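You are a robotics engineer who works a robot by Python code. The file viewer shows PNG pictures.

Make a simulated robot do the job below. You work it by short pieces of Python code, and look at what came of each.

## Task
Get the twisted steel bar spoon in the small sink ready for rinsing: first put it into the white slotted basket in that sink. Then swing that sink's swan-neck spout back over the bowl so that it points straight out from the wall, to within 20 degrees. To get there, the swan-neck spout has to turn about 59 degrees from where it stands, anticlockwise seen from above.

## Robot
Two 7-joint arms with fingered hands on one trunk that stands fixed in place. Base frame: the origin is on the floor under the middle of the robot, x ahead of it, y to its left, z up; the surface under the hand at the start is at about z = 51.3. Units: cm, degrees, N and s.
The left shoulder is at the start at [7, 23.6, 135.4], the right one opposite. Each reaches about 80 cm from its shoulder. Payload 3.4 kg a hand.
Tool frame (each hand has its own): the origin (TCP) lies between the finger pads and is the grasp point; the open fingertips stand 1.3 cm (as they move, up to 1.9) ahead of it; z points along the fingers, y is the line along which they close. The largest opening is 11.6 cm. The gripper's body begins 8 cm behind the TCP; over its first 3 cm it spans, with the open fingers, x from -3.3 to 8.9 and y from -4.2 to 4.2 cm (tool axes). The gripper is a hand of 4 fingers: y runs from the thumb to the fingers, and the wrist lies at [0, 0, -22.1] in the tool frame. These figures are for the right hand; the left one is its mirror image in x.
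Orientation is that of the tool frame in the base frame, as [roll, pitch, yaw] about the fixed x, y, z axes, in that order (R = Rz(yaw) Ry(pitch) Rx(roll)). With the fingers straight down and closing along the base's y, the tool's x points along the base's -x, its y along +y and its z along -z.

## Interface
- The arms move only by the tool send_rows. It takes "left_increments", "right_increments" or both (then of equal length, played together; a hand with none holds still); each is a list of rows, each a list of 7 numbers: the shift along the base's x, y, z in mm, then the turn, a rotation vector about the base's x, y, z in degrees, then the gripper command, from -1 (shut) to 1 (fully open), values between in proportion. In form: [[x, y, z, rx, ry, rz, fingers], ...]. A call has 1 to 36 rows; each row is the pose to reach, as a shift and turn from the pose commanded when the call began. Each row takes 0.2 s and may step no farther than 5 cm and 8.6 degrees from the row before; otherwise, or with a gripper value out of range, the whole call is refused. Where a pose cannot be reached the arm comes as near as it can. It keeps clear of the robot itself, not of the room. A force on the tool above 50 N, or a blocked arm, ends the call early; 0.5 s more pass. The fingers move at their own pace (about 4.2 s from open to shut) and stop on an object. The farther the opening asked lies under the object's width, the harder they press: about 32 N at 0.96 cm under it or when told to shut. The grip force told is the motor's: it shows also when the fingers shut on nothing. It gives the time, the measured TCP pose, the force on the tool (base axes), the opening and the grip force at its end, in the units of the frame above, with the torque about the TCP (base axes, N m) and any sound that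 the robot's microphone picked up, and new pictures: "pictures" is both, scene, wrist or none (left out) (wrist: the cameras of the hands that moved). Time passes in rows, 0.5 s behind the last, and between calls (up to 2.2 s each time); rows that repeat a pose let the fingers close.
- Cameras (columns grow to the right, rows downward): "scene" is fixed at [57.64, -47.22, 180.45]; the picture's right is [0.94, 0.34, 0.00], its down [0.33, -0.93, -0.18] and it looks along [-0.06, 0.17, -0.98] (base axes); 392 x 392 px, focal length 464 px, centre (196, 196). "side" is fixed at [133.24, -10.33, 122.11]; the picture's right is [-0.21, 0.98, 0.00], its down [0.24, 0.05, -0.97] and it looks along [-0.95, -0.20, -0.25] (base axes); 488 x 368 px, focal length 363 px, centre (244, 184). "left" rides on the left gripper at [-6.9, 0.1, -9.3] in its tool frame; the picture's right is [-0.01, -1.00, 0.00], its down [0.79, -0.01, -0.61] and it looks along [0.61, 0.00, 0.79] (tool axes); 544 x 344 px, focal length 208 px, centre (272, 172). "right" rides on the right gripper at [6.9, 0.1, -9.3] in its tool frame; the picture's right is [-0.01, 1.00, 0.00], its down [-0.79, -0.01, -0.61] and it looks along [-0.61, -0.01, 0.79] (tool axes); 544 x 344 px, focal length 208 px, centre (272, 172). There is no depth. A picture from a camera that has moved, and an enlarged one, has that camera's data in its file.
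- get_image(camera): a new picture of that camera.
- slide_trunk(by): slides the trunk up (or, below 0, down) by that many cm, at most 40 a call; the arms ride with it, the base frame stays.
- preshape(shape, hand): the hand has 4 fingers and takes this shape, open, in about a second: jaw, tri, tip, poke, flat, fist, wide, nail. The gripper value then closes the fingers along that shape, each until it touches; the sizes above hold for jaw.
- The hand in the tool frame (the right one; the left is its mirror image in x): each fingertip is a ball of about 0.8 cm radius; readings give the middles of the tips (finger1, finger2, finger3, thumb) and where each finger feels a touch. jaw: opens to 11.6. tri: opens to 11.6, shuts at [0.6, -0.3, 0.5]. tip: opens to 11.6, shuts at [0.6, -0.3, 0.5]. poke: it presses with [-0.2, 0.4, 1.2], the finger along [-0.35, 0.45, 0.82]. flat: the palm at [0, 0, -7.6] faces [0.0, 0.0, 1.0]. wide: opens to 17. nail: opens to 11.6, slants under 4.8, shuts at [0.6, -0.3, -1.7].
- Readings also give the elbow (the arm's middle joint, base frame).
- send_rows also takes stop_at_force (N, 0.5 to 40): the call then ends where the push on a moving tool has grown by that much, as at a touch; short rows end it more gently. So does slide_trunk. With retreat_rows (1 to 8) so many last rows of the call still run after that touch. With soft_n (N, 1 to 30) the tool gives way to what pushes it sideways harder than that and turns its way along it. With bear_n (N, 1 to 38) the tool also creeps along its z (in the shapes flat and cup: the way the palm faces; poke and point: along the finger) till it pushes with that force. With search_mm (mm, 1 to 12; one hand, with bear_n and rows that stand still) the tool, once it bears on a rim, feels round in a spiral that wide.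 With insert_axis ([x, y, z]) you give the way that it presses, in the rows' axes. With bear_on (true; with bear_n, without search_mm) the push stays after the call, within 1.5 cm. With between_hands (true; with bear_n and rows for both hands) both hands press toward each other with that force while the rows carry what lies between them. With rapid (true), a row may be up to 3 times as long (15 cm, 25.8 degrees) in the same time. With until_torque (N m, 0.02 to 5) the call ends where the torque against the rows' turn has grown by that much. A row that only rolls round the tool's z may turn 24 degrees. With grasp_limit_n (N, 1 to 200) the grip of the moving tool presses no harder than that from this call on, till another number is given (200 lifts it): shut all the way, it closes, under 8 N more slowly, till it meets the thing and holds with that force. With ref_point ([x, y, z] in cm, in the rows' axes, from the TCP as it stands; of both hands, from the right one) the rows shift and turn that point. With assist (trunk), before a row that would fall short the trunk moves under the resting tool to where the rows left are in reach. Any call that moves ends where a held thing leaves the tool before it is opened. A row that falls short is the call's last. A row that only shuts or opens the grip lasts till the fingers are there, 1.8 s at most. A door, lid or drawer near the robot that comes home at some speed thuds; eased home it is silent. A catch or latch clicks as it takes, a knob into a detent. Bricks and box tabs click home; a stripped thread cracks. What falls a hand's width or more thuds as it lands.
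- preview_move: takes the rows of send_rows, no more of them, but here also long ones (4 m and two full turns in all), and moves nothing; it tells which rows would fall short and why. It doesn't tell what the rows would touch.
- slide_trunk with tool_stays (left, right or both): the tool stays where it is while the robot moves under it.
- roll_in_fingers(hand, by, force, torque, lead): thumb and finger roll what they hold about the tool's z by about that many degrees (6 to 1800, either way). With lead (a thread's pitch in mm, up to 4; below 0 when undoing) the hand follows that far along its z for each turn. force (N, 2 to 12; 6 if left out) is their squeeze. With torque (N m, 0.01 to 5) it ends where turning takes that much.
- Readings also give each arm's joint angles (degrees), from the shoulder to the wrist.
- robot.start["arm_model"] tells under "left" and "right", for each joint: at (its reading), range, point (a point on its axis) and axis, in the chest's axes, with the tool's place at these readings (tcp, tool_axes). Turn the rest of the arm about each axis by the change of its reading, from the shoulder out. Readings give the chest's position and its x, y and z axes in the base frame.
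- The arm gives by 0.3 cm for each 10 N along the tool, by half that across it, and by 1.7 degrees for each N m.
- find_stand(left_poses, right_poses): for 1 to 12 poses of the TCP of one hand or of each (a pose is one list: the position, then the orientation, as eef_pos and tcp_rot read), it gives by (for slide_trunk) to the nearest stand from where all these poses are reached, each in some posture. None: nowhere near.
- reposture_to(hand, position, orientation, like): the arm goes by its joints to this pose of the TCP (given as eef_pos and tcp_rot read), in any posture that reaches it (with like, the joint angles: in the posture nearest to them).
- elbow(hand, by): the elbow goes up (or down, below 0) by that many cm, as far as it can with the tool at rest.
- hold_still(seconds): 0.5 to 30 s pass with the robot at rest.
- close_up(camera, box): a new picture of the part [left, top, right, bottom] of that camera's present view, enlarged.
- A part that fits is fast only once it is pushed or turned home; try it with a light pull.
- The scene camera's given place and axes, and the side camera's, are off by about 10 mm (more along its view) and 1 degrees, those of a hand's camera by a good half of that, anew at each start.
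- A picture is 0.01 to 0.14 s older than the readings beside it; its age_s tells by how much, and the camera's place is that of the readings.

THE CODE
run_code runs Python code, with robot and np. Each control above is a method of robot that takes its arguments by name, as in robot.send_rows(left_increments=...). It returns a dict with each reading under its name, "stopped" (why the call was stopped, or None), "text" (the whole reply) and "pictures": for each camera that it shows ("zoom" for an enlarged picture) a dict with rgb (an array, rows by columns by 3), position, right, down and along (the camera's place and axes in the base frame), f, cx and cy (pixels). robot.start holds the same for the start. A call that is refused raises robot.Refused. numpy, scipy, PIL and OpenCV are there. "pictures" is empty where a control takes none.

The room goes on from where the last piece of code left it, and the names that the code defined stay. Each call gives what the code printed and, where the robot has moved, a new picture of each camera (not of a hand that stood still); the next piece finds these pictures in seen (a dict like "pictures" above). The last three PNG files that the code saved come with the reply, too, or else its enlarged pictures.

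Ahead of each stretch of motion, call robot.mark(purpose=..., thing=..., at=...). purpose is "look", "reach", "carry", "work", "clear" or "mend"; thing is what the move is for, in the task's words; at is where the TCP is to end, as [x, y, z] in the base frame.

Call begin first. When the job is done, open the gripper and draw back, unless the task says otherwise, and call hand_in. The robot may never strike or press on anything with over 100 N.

Request:
begin()

```text
The code runs in /workdir/runs/start0.
clock: 0.0
left_eef_pos: [47.4, -1.79, 121.62]
left_tcp_rot: [180.0, -0.1, -179.9]
left_force: [0.1, 0.5, -0.1]
left_moment: [0.0, -0.01, 0.03]
left_width: 11.6
left_finger_force: 0.0
left_shape: jaw
left_fingertips: [[-1.87, 6.59, 0.52], [1.9, 6.59, 0.51], [1.93, -6.5, 0.5], [-1.89, -6.62, 0.56]]
left_joint angles: [110.0, 9.5, -100.3, 79.1, -69.4, 87.3, -22.6]
left_elbow: [33.07, 25.53, 144.01]
right_eef_pos: [32.43, -34.79, 125.67]
right_tcp_rot: [179.9, -0.1, -180.0]
right_force: [0.0, 0.3, 0.2]
right_moment: [0.02, 0.0, -0.01]
right_width: 11.6
right_finger_force: 0.1
right_shape: jaw
right_fingertips: [[1.85, 6.64, 0.52], [-1.86, 6.66, 0.49], [-1.96, -6.61, 0.44], [1.97, -6.6, 0.52]]
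right_joint angles: [27.6, 104.2, -6.1, 128.9, -66.2, 98.6, 126.5]
right_elbow: [6.85, -49.93, 142.32]
trunk travel left (down, up): [-86.0, 8.0]
chest position: [0.38, -0.25, 135.4]
chest axes: [[1.0, 0.0002, -0.0023], [-0.0002, 1.0, 0.0014], [0.0023, -0.0014, 1.0]]
at 0 s; pictures: scene, right, left, side
```

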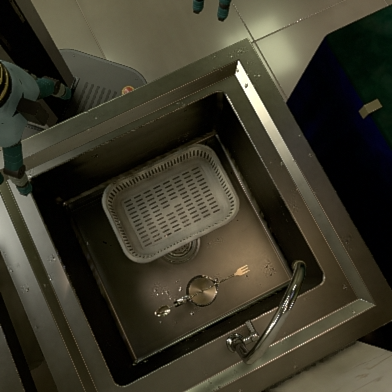

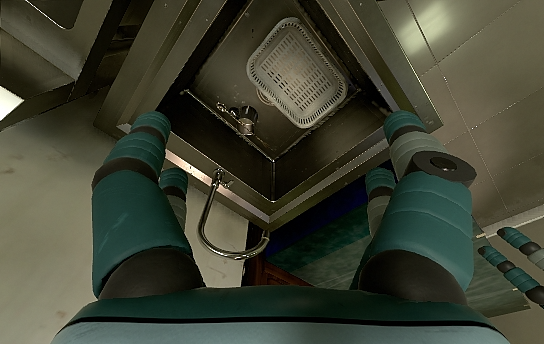

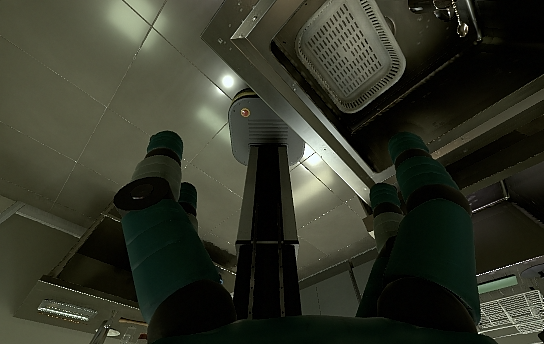

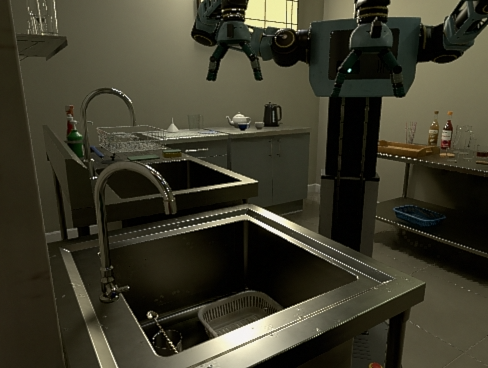

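```python
from PIL import Image
print(robot.start.keys())
print(robot.start['arm_model'])
for k,p in robot.start['pictures'].items():
    print(k,{a:b for a,b in p.items() if a!='rgb'})
z1=robot.close_up(camera='scene',box=[140,240,270,340])
z2=robot.close_up(camera='side',box=[120,290,230,368])
z3=robot.close_up(camera='right',box=[195,85,285,155])
for i,z in enumerate([z1,z2,z3]):
    print(z['text'])
    p=z['pictures']['zoom'];print({a:b for a,b in p.items() if a!='rgb'},p['rgb'].shape)
    Image.fromarray(p['rgb']).save(f'z{i}.png')
```

```text
dict_keys(['stopped', 'text', 'clock', 'left_eef_pos', 'left_tcp_rot', 'left_force', 'left_moment', 'left_width', 'left_finger_force', 'left_shape', 'left_fingertips', 'left_joint angles', 'left_elbow', 'right_eef_pos', 'right_tcp_rot', 'right_force', 'right_moment', 'right_width', 'right_finger_force', 'right_shape', 'right_fingertips', 'right_joint angles', 'right_elbow', 'trunk travel left (down, up)', 'chest position', 'chest axes', 'pictures', 'arm_model'])
{'left': {'at': [109.98, 9.54, -100.25, 79.1, -69.45, 87.29, -22.61], 'range': [[-66.0, 170.0], [-23.0, 147.0], [-147.0, 147.0], [2.0, 144.0], [-164.0, 164.0], [-115.0, 115.0], [-172.0, 172.0]], 'point': [[6.69, 17.11, 0.0], [6.69, 23.8, -0.01], [14.29, 25.17, 2.77], [32.63, 25.57, 8.94], [38.87, 17.61, 9.53], [46.83, -1.41, 8.63], [46.85, -1.42, 3.13]], 'axis': [[0.0, -1.0, 0.0014], [-0.3438, 0.0014, 0.9391], [-0.9261, -0.1662, -0.3388], [0.3106, 0.1742, -0.9345], [-0.3857, 0.9216, 0.0436], [0.9225, 0.3859, 0.0029], [-0.004, 0.0022, 1.0]], 'slides': [False, False, False, False, False, False, False], 'tcp': [46.92, -1.46, -13.51], 'tool_axes': [[-1.0, -0.0016, -0.004], [-0.0016, 1.0, -0.0022], [0.004, -0.0022, -1.0]]}, 'right': {'at': [27.58, 104.2, -6.14, 128.88, -66.17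, 98.6, 126.47], 'range': [[-66.0, 170.0], [-23.0, 147.0], [-147.0, 147.0], [2.0, 144.0], [-164.0, 164.0], [-115.0, 115.0], [-172.0, 172.0]], 'point': [[6.69, -16.72, 0.05], [6.69, -23.41, 0.06], [5.76, -31.37, 1.85], [6.23, -49.99, 7.1], [15.36, -46.49, 9.72], [31.76, -34.35, 12.84], [31.78, -34.36, 7.34]], 'axis': [[0.0, -1.0, 0.0014], [-0.8853, -0.0007, -0.465], [-0.1141, -0.9691, 0.2186], [-0.3535, 0.2452, 0.9027], [0.7944, 0.5883, 0.1513], [-0.5947, 0.8039, -0.0038], [0.0037, -0.002, -1.0]], 'slides': [False, False, False, False, False, False, False], 'tcp': [31.84, -34.39, -9.3], 'tool_axes': [[-1.0, -0.0004, -0.0037], [-0.0004, 1.0, -0.002], [0.0037, -0.002, -1.0]]}}
scene {'position': array([ 57.64, -47.22, 180.45]), 'right': array([0.9422, 0.3351, 0.    ]), 'down': array([ 0.3294, -0.9262, -0.1837]), 'along': array([-0.0615,  0.1731, -0.983 ]), 'f': 463.5, 'cx': 196.0, 'cy': 196.0, 'age_s': 0.094}
right {'position': array([ 25.44, -34.59, 135.17]), 'right': array([0.0085, 1.    , 0.001 ]), 'down': array([ 0.7951, -0.0074,  0.6064]), 'along': array([ 0.6064, -0.0044, -0.7951]), 'f': 207.8, 'cx': 272.0, 'cy': 172.0, 'age_s': 0.11}
left {'position': array([ 54.46,  -1.66, 130.73]), 'right': array([ 1.070e-02, -9.999e-01, -4.000e-04]), 'down': array([-0.7942, -0.0087,  0.6077]), 'along': array([-0.6077, -0.0061, -0.7942]), 'f': 207.8, 'cx': 272.0, 'cy': 172.0, 'age_s': 0.107}
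side {'position': array([133.24, -10.33, 122.11]), 'right': array([-0.2109,  0.9775,  0.    ]), 'down': array([ 0.241 ,  0.052 , -0.9691]), 'along': array([-0.9473, -0.2044, -0.2465]), 'f': 363.3, 'cx': 244.0, 'cy': 184.0, 'age_s': 0.121}
3.02 times; it has an f, cx and cy of its own
{'position': array([ 57.64, -47.22, 180.45]), 'right': array([0.9422, 0.3351, 0.    ]), 'down': array([ 0.3294, -0.9262, -0.1837]), 'along': array([-0.0615,  0.1731, -0.983 ]), 'f': 1397.6, 'cx': 168.9, 'cy': -87.4, 'age_s': 0.094} (392, 392, 3)
4.44 times; it has an f, cx and cy of its own
{'position': array([133.24, -10.33, 122.11]), 'right': array([-0.2109,  0.9775,  0.    ]), 'down': array([ 0.241 ,  0.052 , -0.9691]), 'along': array([-0.9473, -0.2044, -0.2465]), 'f': 1611.6, 'cx': 550.1, 'cy': -448.3, 'age_s': 0.121} (368, 488, 3)
4.92 times; it has an f, cx and cy of its own
{'position': array([ 25.44, -34.59, 135.17]), 'right': array([0.0085, 1.    , 0.001 ]), 'down': array([ 0.7951, -0.0074,  0.6064]), 'along': array([ 0.6064, -0.0044, -0.7951]), 'f': 1021.4, 'cx': 429.3, 'cy': 427.5, 'age_s': 0.11} (344, 544, 3)
at 0 s; pictures: z0.png, z1.png, z2.png
```

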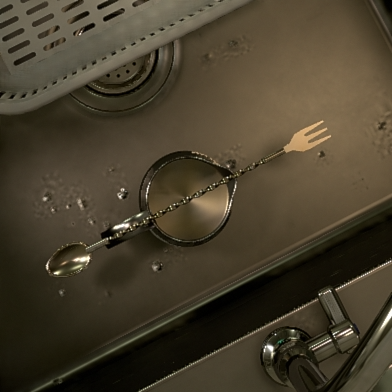

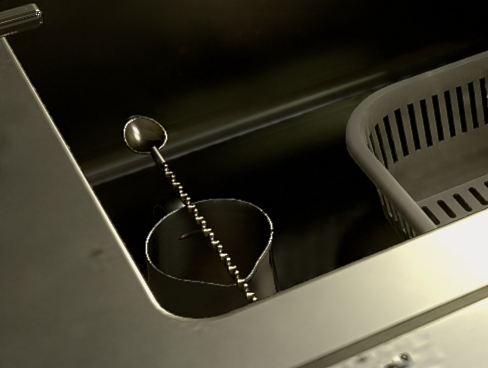

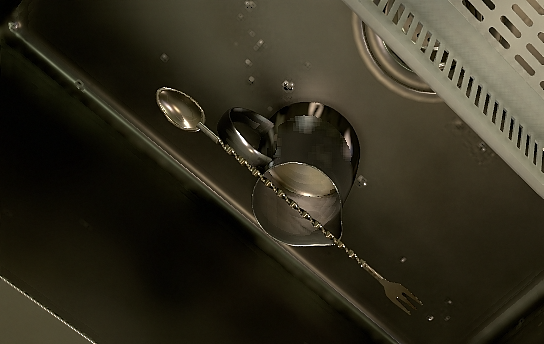

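```python
import cv2
def ray(p,u,v):
    d=np.array(p['along'])+np.array(p['right'])*(u-p['cx'])/p['f']+np.array(p['down'])*(v-p['cy'])/p['f']
    return np.array(p['position'],float),d/np.linalg.norm(d)
def tri(*obs):
    A=np.zeros((3,3));b=np.zeros(3);rs=[]
    for p,u,v in obs:
        o,d=ray(p,u,v);M=np.eye(3)-np.outer(d,d);A+=M;b+=M@o;rs.append((o,d))
    x=np.linalg.solve(A,b)
    return x.round(2),[round(float(np.linalg.norm(np.cross(x-o,d))),2) for o,d in rs]
def proj(p,X):
    v=np.array(X,float)-p['position'];z=v@p['along']
    return np.array([p['cx']+p['f']*(v@p['right'])/z,p['cy']+p['f']*(v@p['down'])/z])
def onz(p,u,v,z):
    o,d=ray(p,u,v);return (o+d*(z-o[2])/d[2]).round(2)
def save(p,name,s=2,gamma=0.7):
    im=(255*(p['rgb']/255.)**gamma).astype(np.uint8)
    Image.fromarray(im).resize((im.shape[1]*s,im.shape[0]*s),Image.BICUBIC).save(name)
Z1,Z2,Z3=[z['pictures']['zoom'] for z in (z1,z2,z3)]
print('bowl',tri((Z1,68,260),(Z2,145,134),(Z3,180,109)))
print('bowl sc+right',tri((Z1,68,260),(Z3,180,109)),tri((Z1,68,260),(Z2,145,134)),tri((Z2,145,134),(Z3,180,109)))
print('fork base',tri((Z1,286,149),(Z3,383,281)))
print('spout jug',tri((Z1,238,173),(Z2,243,284),(Z3,340,244)))
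S=robot.close_up(camera='scene',box=[0,20,392,392])['pictures']['zoom']
A=robot.close_up(camera='scene',box=[90,130,250,290])['pictures']['zoom']
B=robot.close_up(camera='right',box=[200,5,400,135])['pictures']['zoom']
C=robot.close_up(camera='left',box=[270,0,480,133])['pictures']['zoom']
save(A,'a.png');save(B,'b.png');save(C,'c.png')
```

```text
bowl (array([ 51.96, -54.55,  61.59]), [2.07, 0.71, 1.53])
bowl sc+right (array([ 52.63, -55.33,  58.45]), [1.65, 1.65]) (array([ 51.55, -55.46,  61.37]), [1.31, 1.31]) (array([ 52.06, -53.28,  62.05]), [0.41, 0.41])
fork base (array([ 66.62, -40.33,  60.64]), [1.67, 1.67])
spout jug (array([ 63.02, -43.33,  61.34]), [1.89, 0.62, 1.36])
at 0 s; pictures: a.png, b.png, c.png
```

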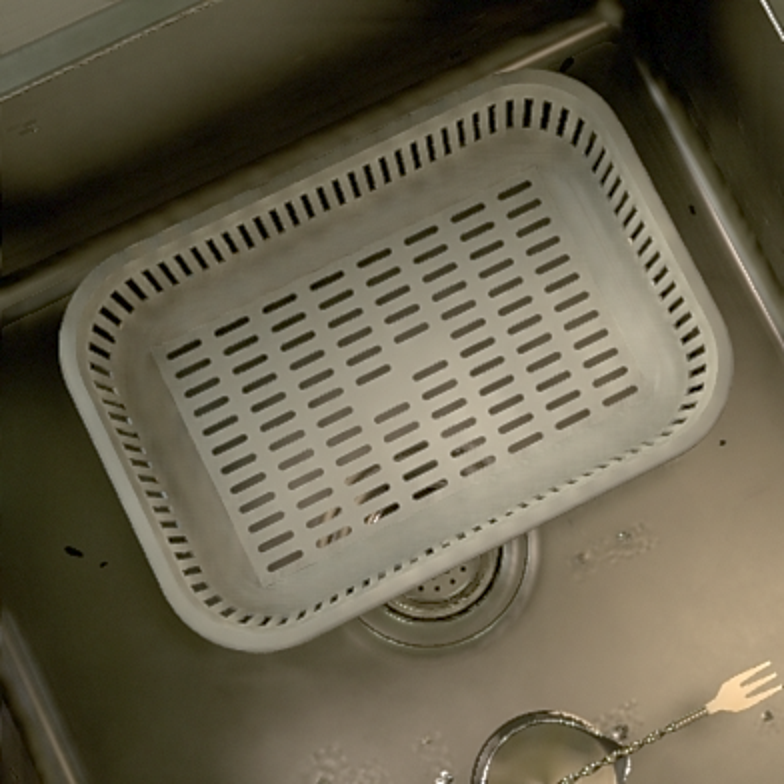

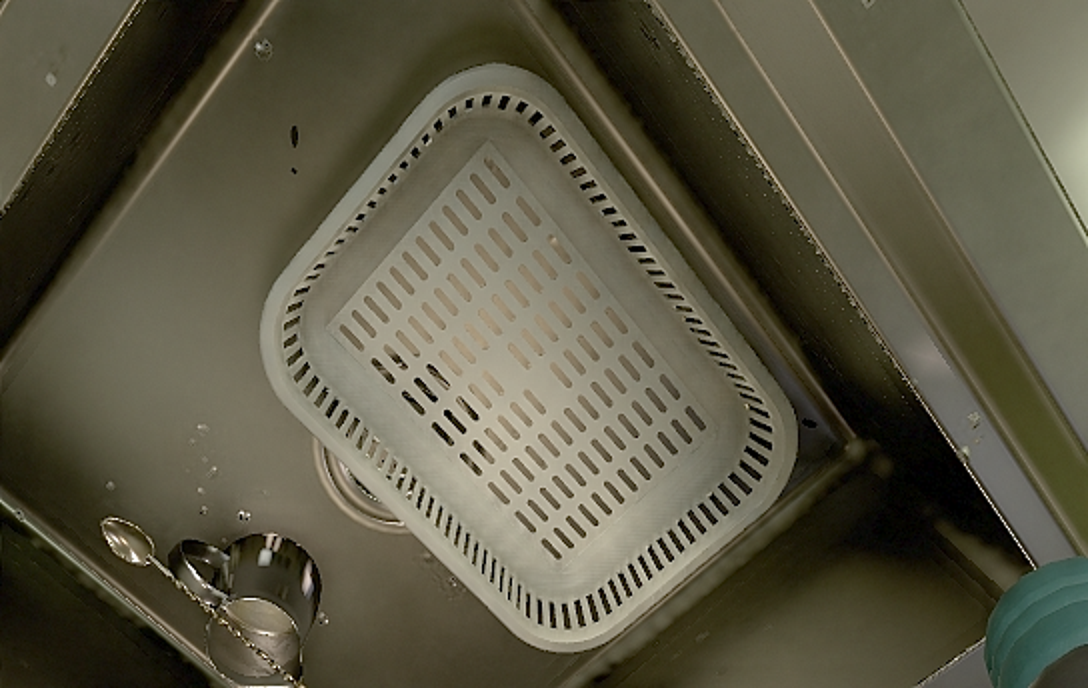

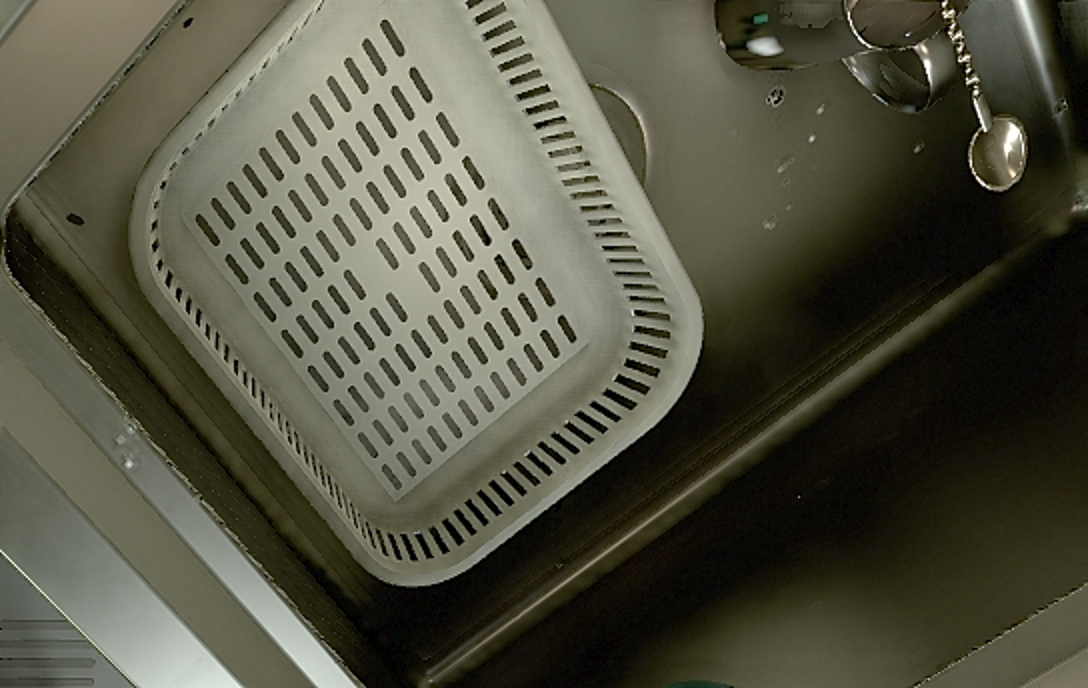

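```python
D=robot.close_up(camera='scene',box=[205,245,335,375])['pictures']['zoom']
E=robot.close_up(camera='side',box=[40,150,252,310])['pictures']['zoom']
F=robot.close_up(camera='right',box=[150,155,330,269])['pictures']['zoom']
save(D,'a.png');save(E,'b.png');save(F,'c.png')
```

```text
at 0 s; pictures: a.png, b.png, c.png
```

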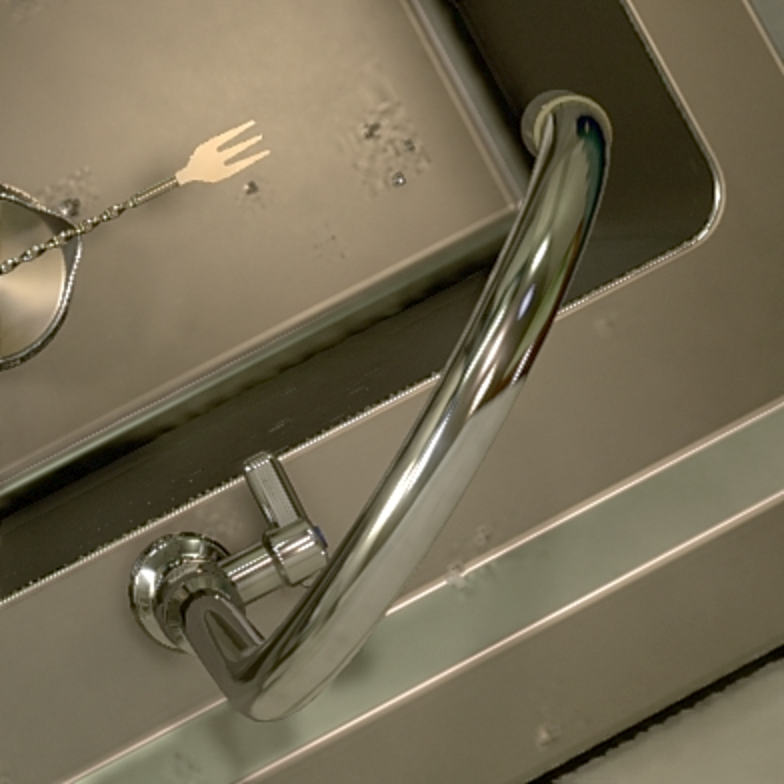

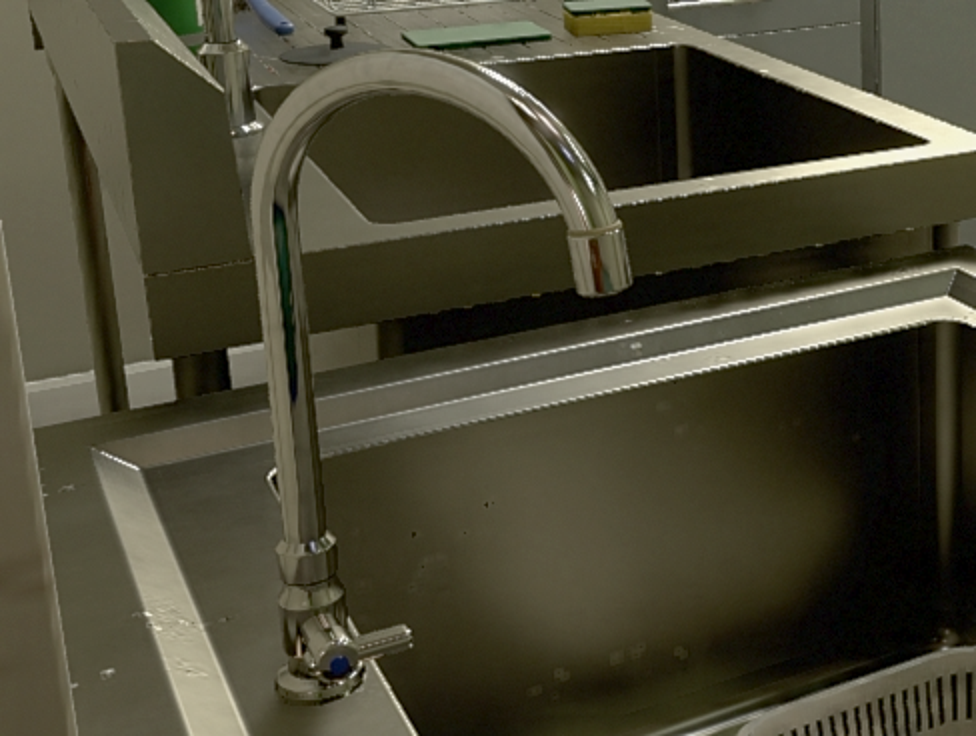

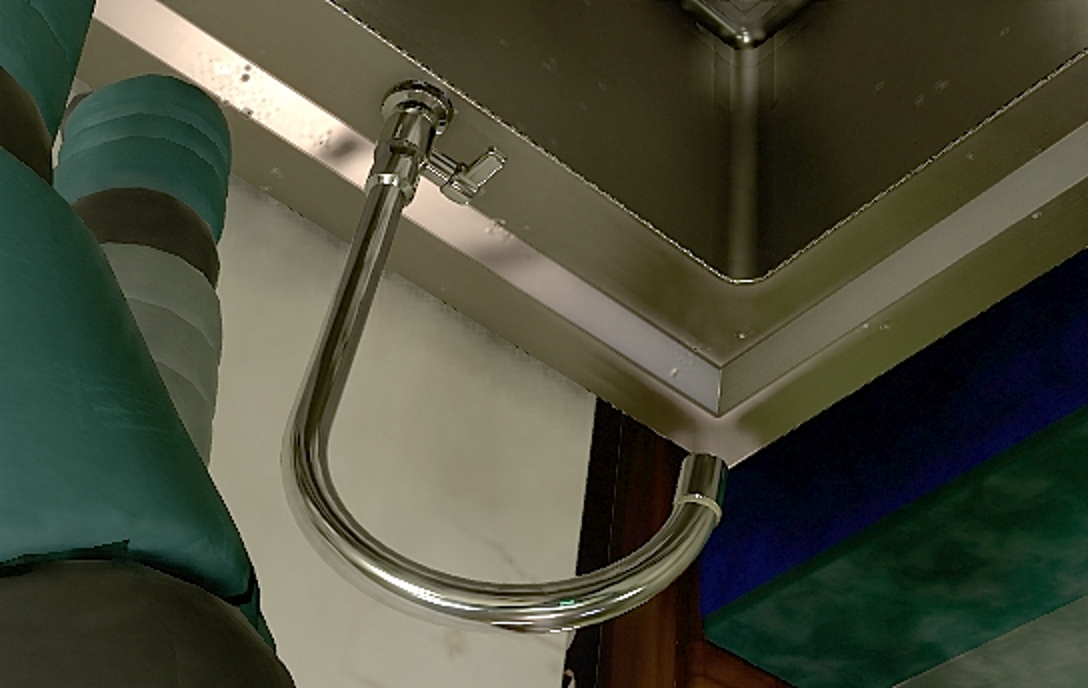

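```python
P0=robot.start['pictures']
save(P0['scene'],'a.png',3,0.6);save(P0['side'],'b.png',3,0.6);save(P0['right'],'c.png',3,0.6)
```

```text
at 0 s; pictures: a.png, b.png, c.png
```

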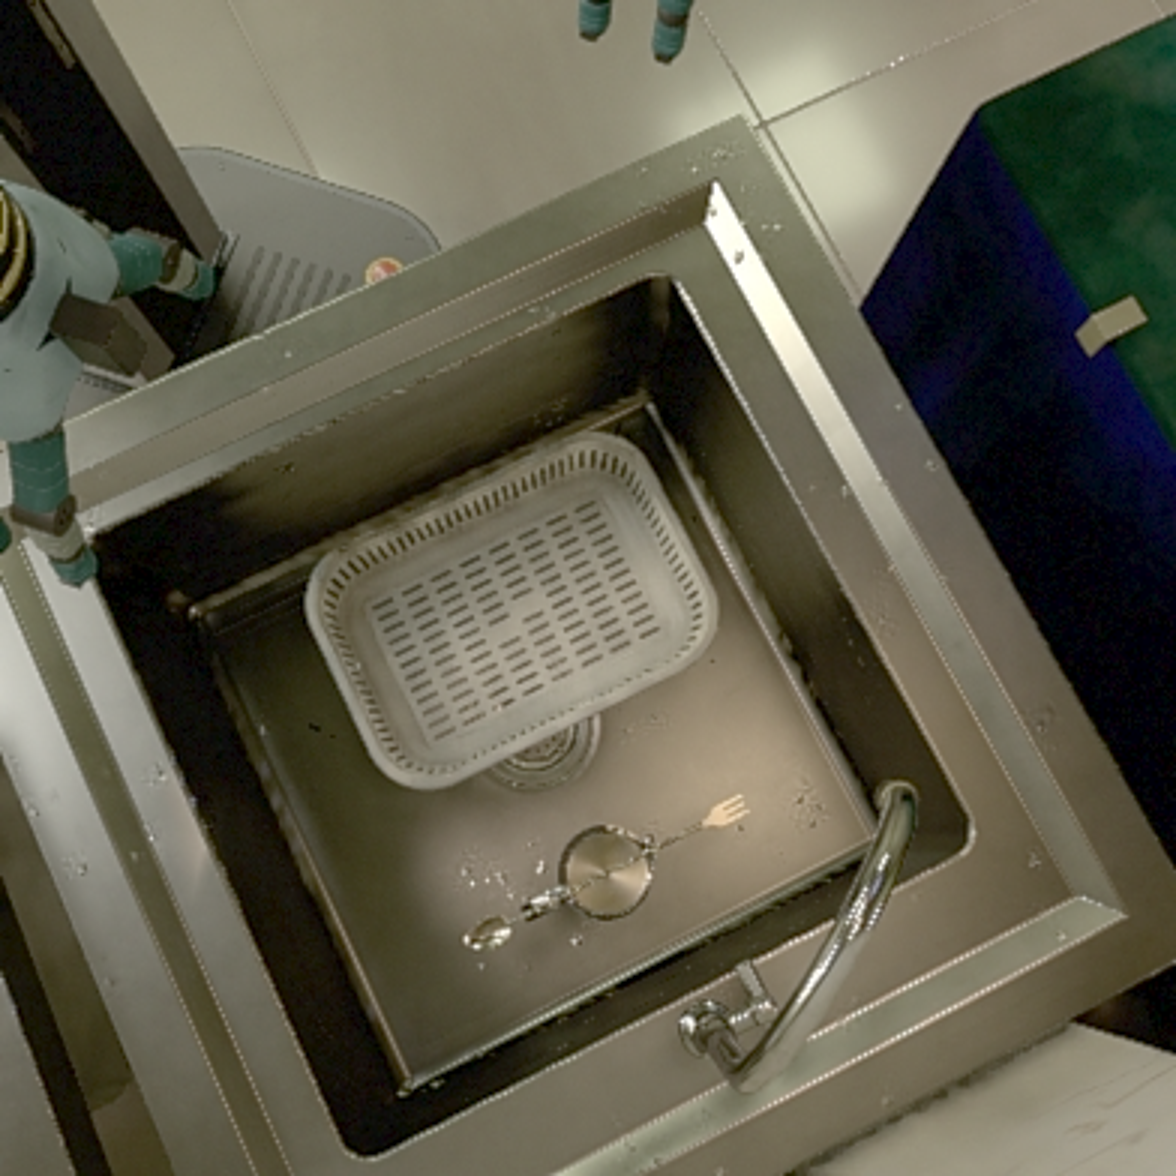

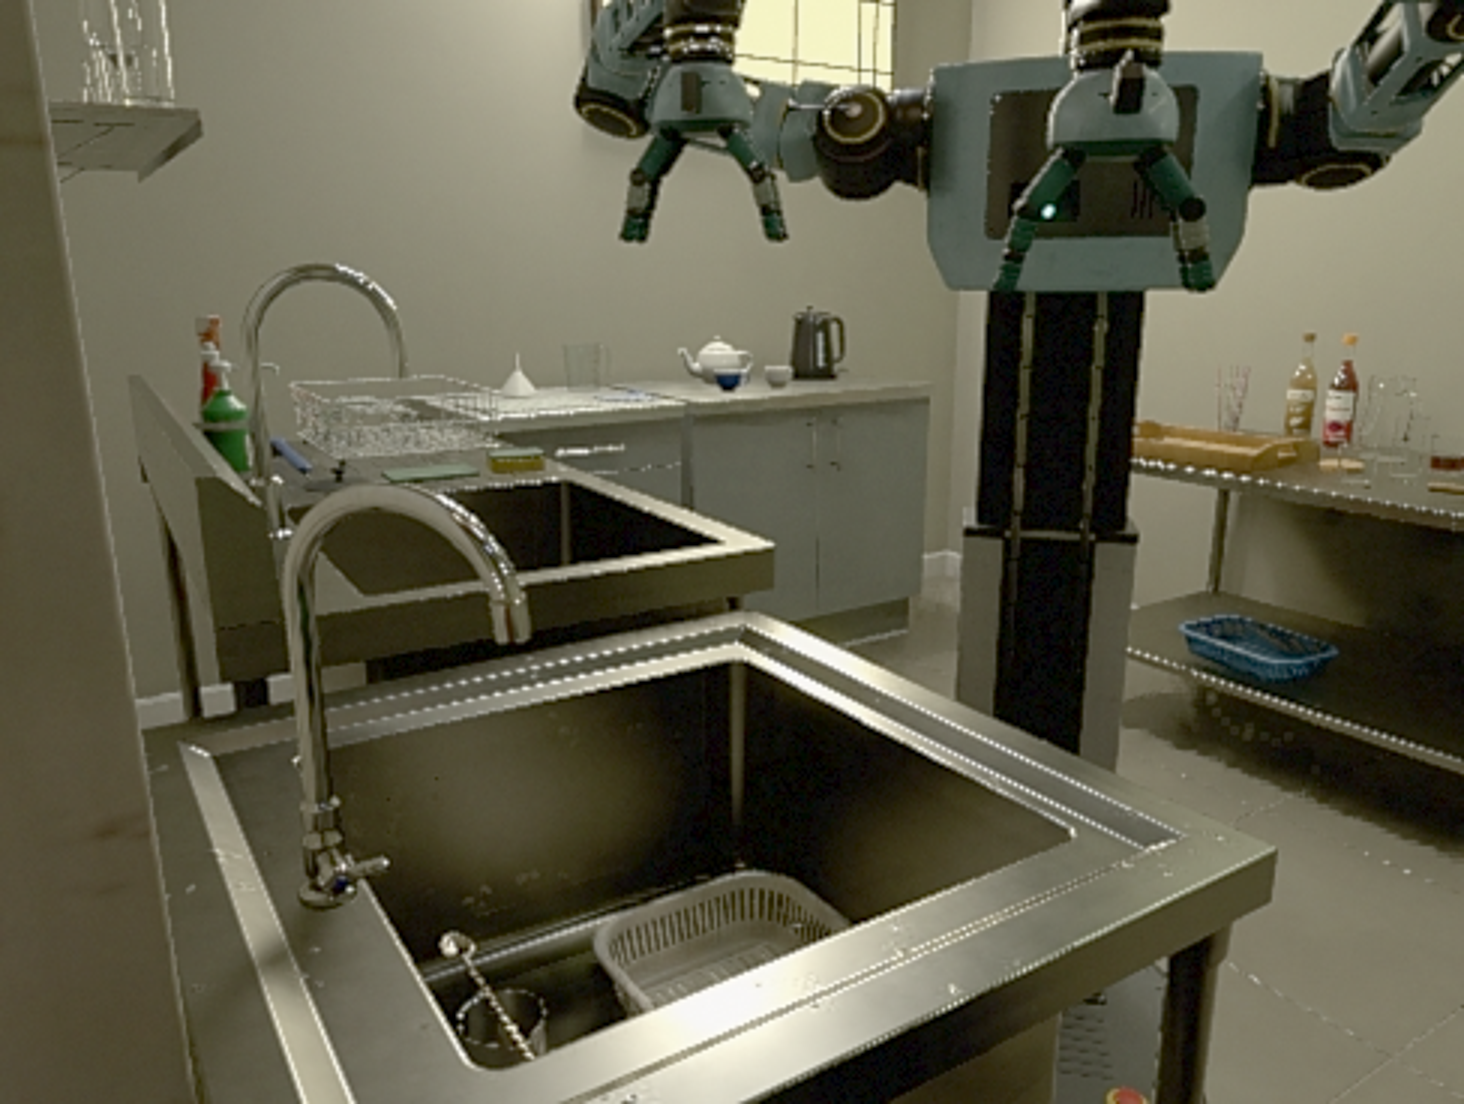

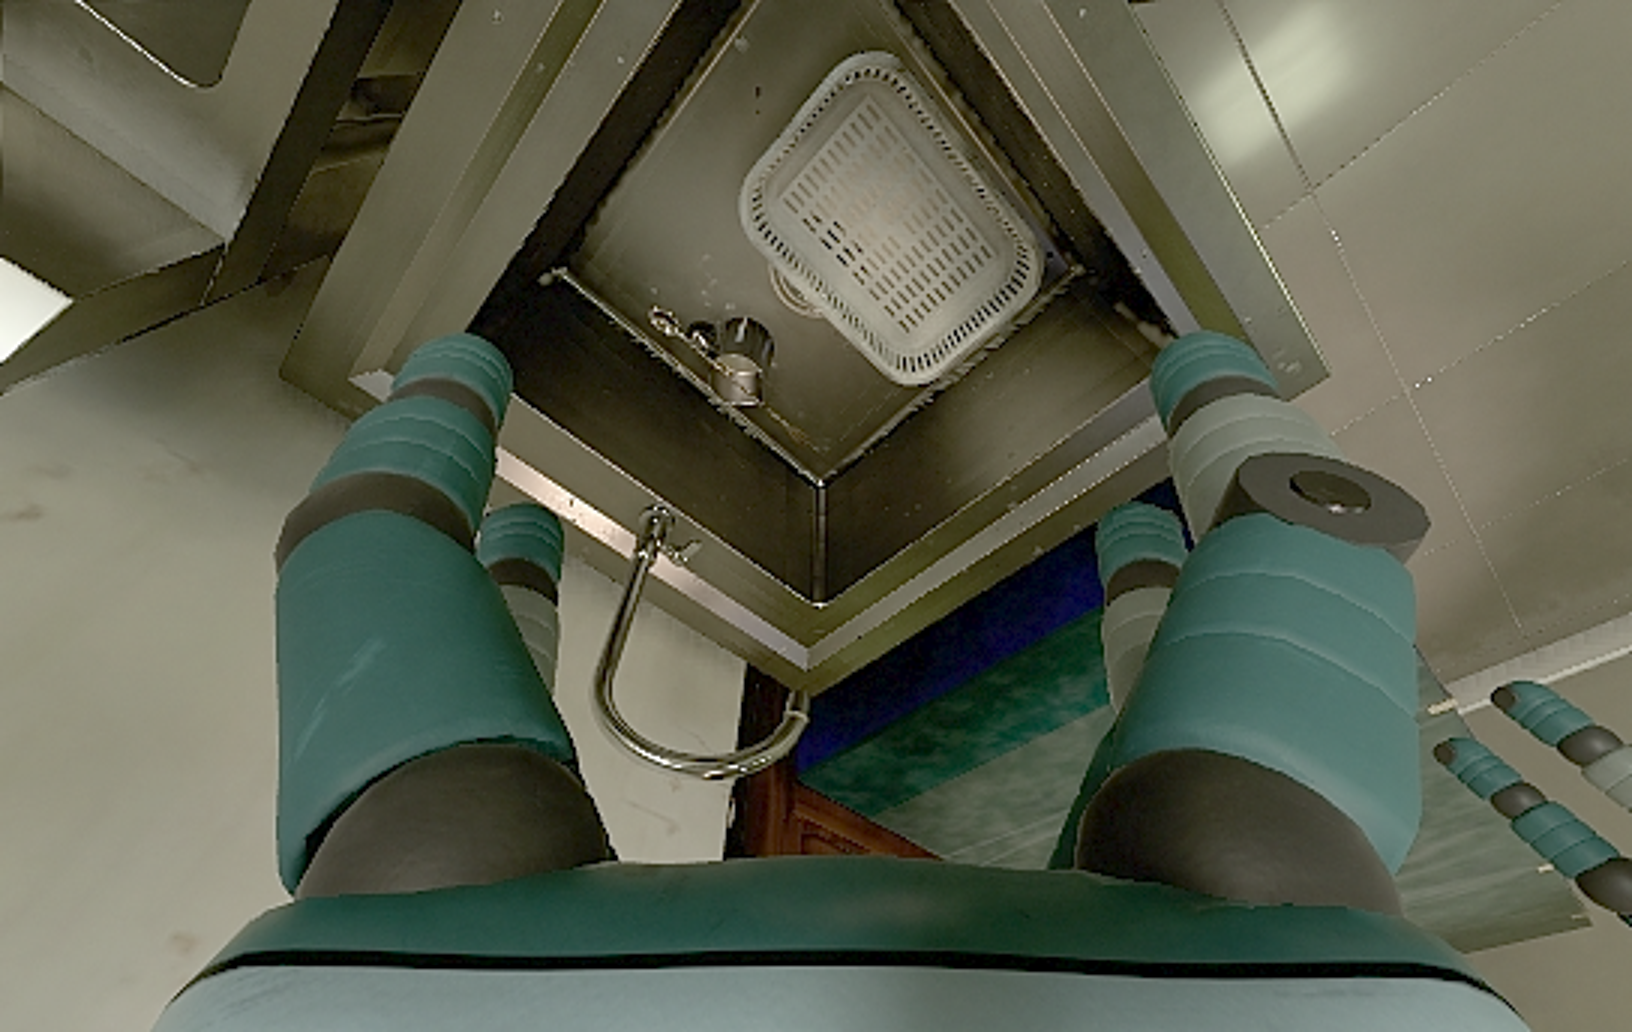

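```python
from scipy.spatial.transform import Rotation as Rot
def Rm(e): return Rot.from_euler('xyz',e,degrees=True).as_matrix()
def tips(r,h): return np.array(r[h+'_eef_pos'])+np.array(r[h+'_fingertips'])@Rm(r[h+'_tcp_rot']).T
st=robot.start
TL,TR=tips(st,'left'),tips(st,'right')
print(TL,TR)
G=robot.close_up(camera='scene',box=[0,0,240,240])['pictures']['zoom']
H=robot.close_up(camera='side',box=[195,10,415,176])['pictures']['zoom']
def mark(p,pts,name,s=3,gamma=0.6,prj=None):
    im=(255*(p['rgb']/255.)**gamma).astype(np.uint8)
    im=np.array(Image.fromarray(im).resize((im.shape[1]*s,im.shape[0]*s),Image.BICUBIC))
    for X in pts:
        u,v=(prj or proj)(p,X)*s
        if abs(u)<1e4 and abs(v)<1e4:
            cv2.drawMarker(im,(int(u),int(v)),(255,0,0),cv2.MARKER_CROSS,9,1); print(name,np.round(X,1),round(u),round(v))
    Image.fromarray(im).save(name)
mark(G,np.r_[TL,TR],'a.png');mark(H,np.r_[TL,TR],'b.png');mark(P0['left'],np.r_[TL,TR],'c.png')
for X in np.r_[TL,TR]: print(proj(P0['right'],X)*3)
```

```text
[[ 49.25758502   4.80325214 121.09673703]
 [ 45.48761396   4.79667229 121.1133169 ]
 [ 45.48047785  -8.2933601  121.12336925]
 [ 49.30057093  -8.40669296 121.05670218]] [[ 30.57911547 -28.14910254 125.1648194 ]
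 [ 34.28916224 -28.12915493 125.18837905]
 [ 34.38920894 -41.39922199 125.21504389]
 [ 30.45907533 -41.38908238 125.14192073]]
a.png [ 49.3   4.8 121.1] 1279 -380
a.png [ 45.5   4.8 121.1] 1160 -417
a.png [ 45.5  -8.3 121.1] 1015 -46
a.png [ 49.3  -8.4 121.1] 1139 -2
a.png [ 30.6 -28.1 125.2] 229 331
a.png [ 34.3 -28.1 125.2] 360 375
a.png [ 34.4 -41.4 125.2] 161 844
a.png [ 30.5 -41.4 125.1] 18 793
b.png [ 49.3   4.8 121.1] 1350 575
b.png [ 45.5   4.8 121.1] 1328 573
b.png [ 45.5  -8.3 121.1] 923 572
b.png [ 49.3  -8.4 121.1] 922 576
b.png [ 30.6 -28.1 125.2] 429 466
b.png [ 34.3 -28.1 125.2] 413 463
b.png [ 34.4 -41.4 125.2] 95 464
b.png [ 30.5 -41.4 125.1] 123 469
c.png [ 49.3   4.8 121.1] 439 413
c.png [ 45.5   4.8 121.1] 503 575
c.png [ 45.5  -8.3 121.1] 1127 580
c.png [ 49.3  -8.4 121.1] 1200 417
c.png [ 30.6 -28.1 125.2] 1672 1032
c.png [ 34.3 -28.1 125.2] 1789 993
c.png [ 34.4 -41.4 125.2] 2281 995
c.png [ 30.5 -41.4 125.1] 2093 1034
[1785.20114138  763.59952671]
[1880.38151067  707.76848301]
[1526.64581313  710.00791948]
[1458.81916377  765.10038074]
[1181.49843207  401.47753339]
[1122.48871343  559.92529217]
[501.63634686 568.6441722 ]
[434.15182515 400.87485766]
at 0 s; pictures: a.png, b.png, c.png
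```

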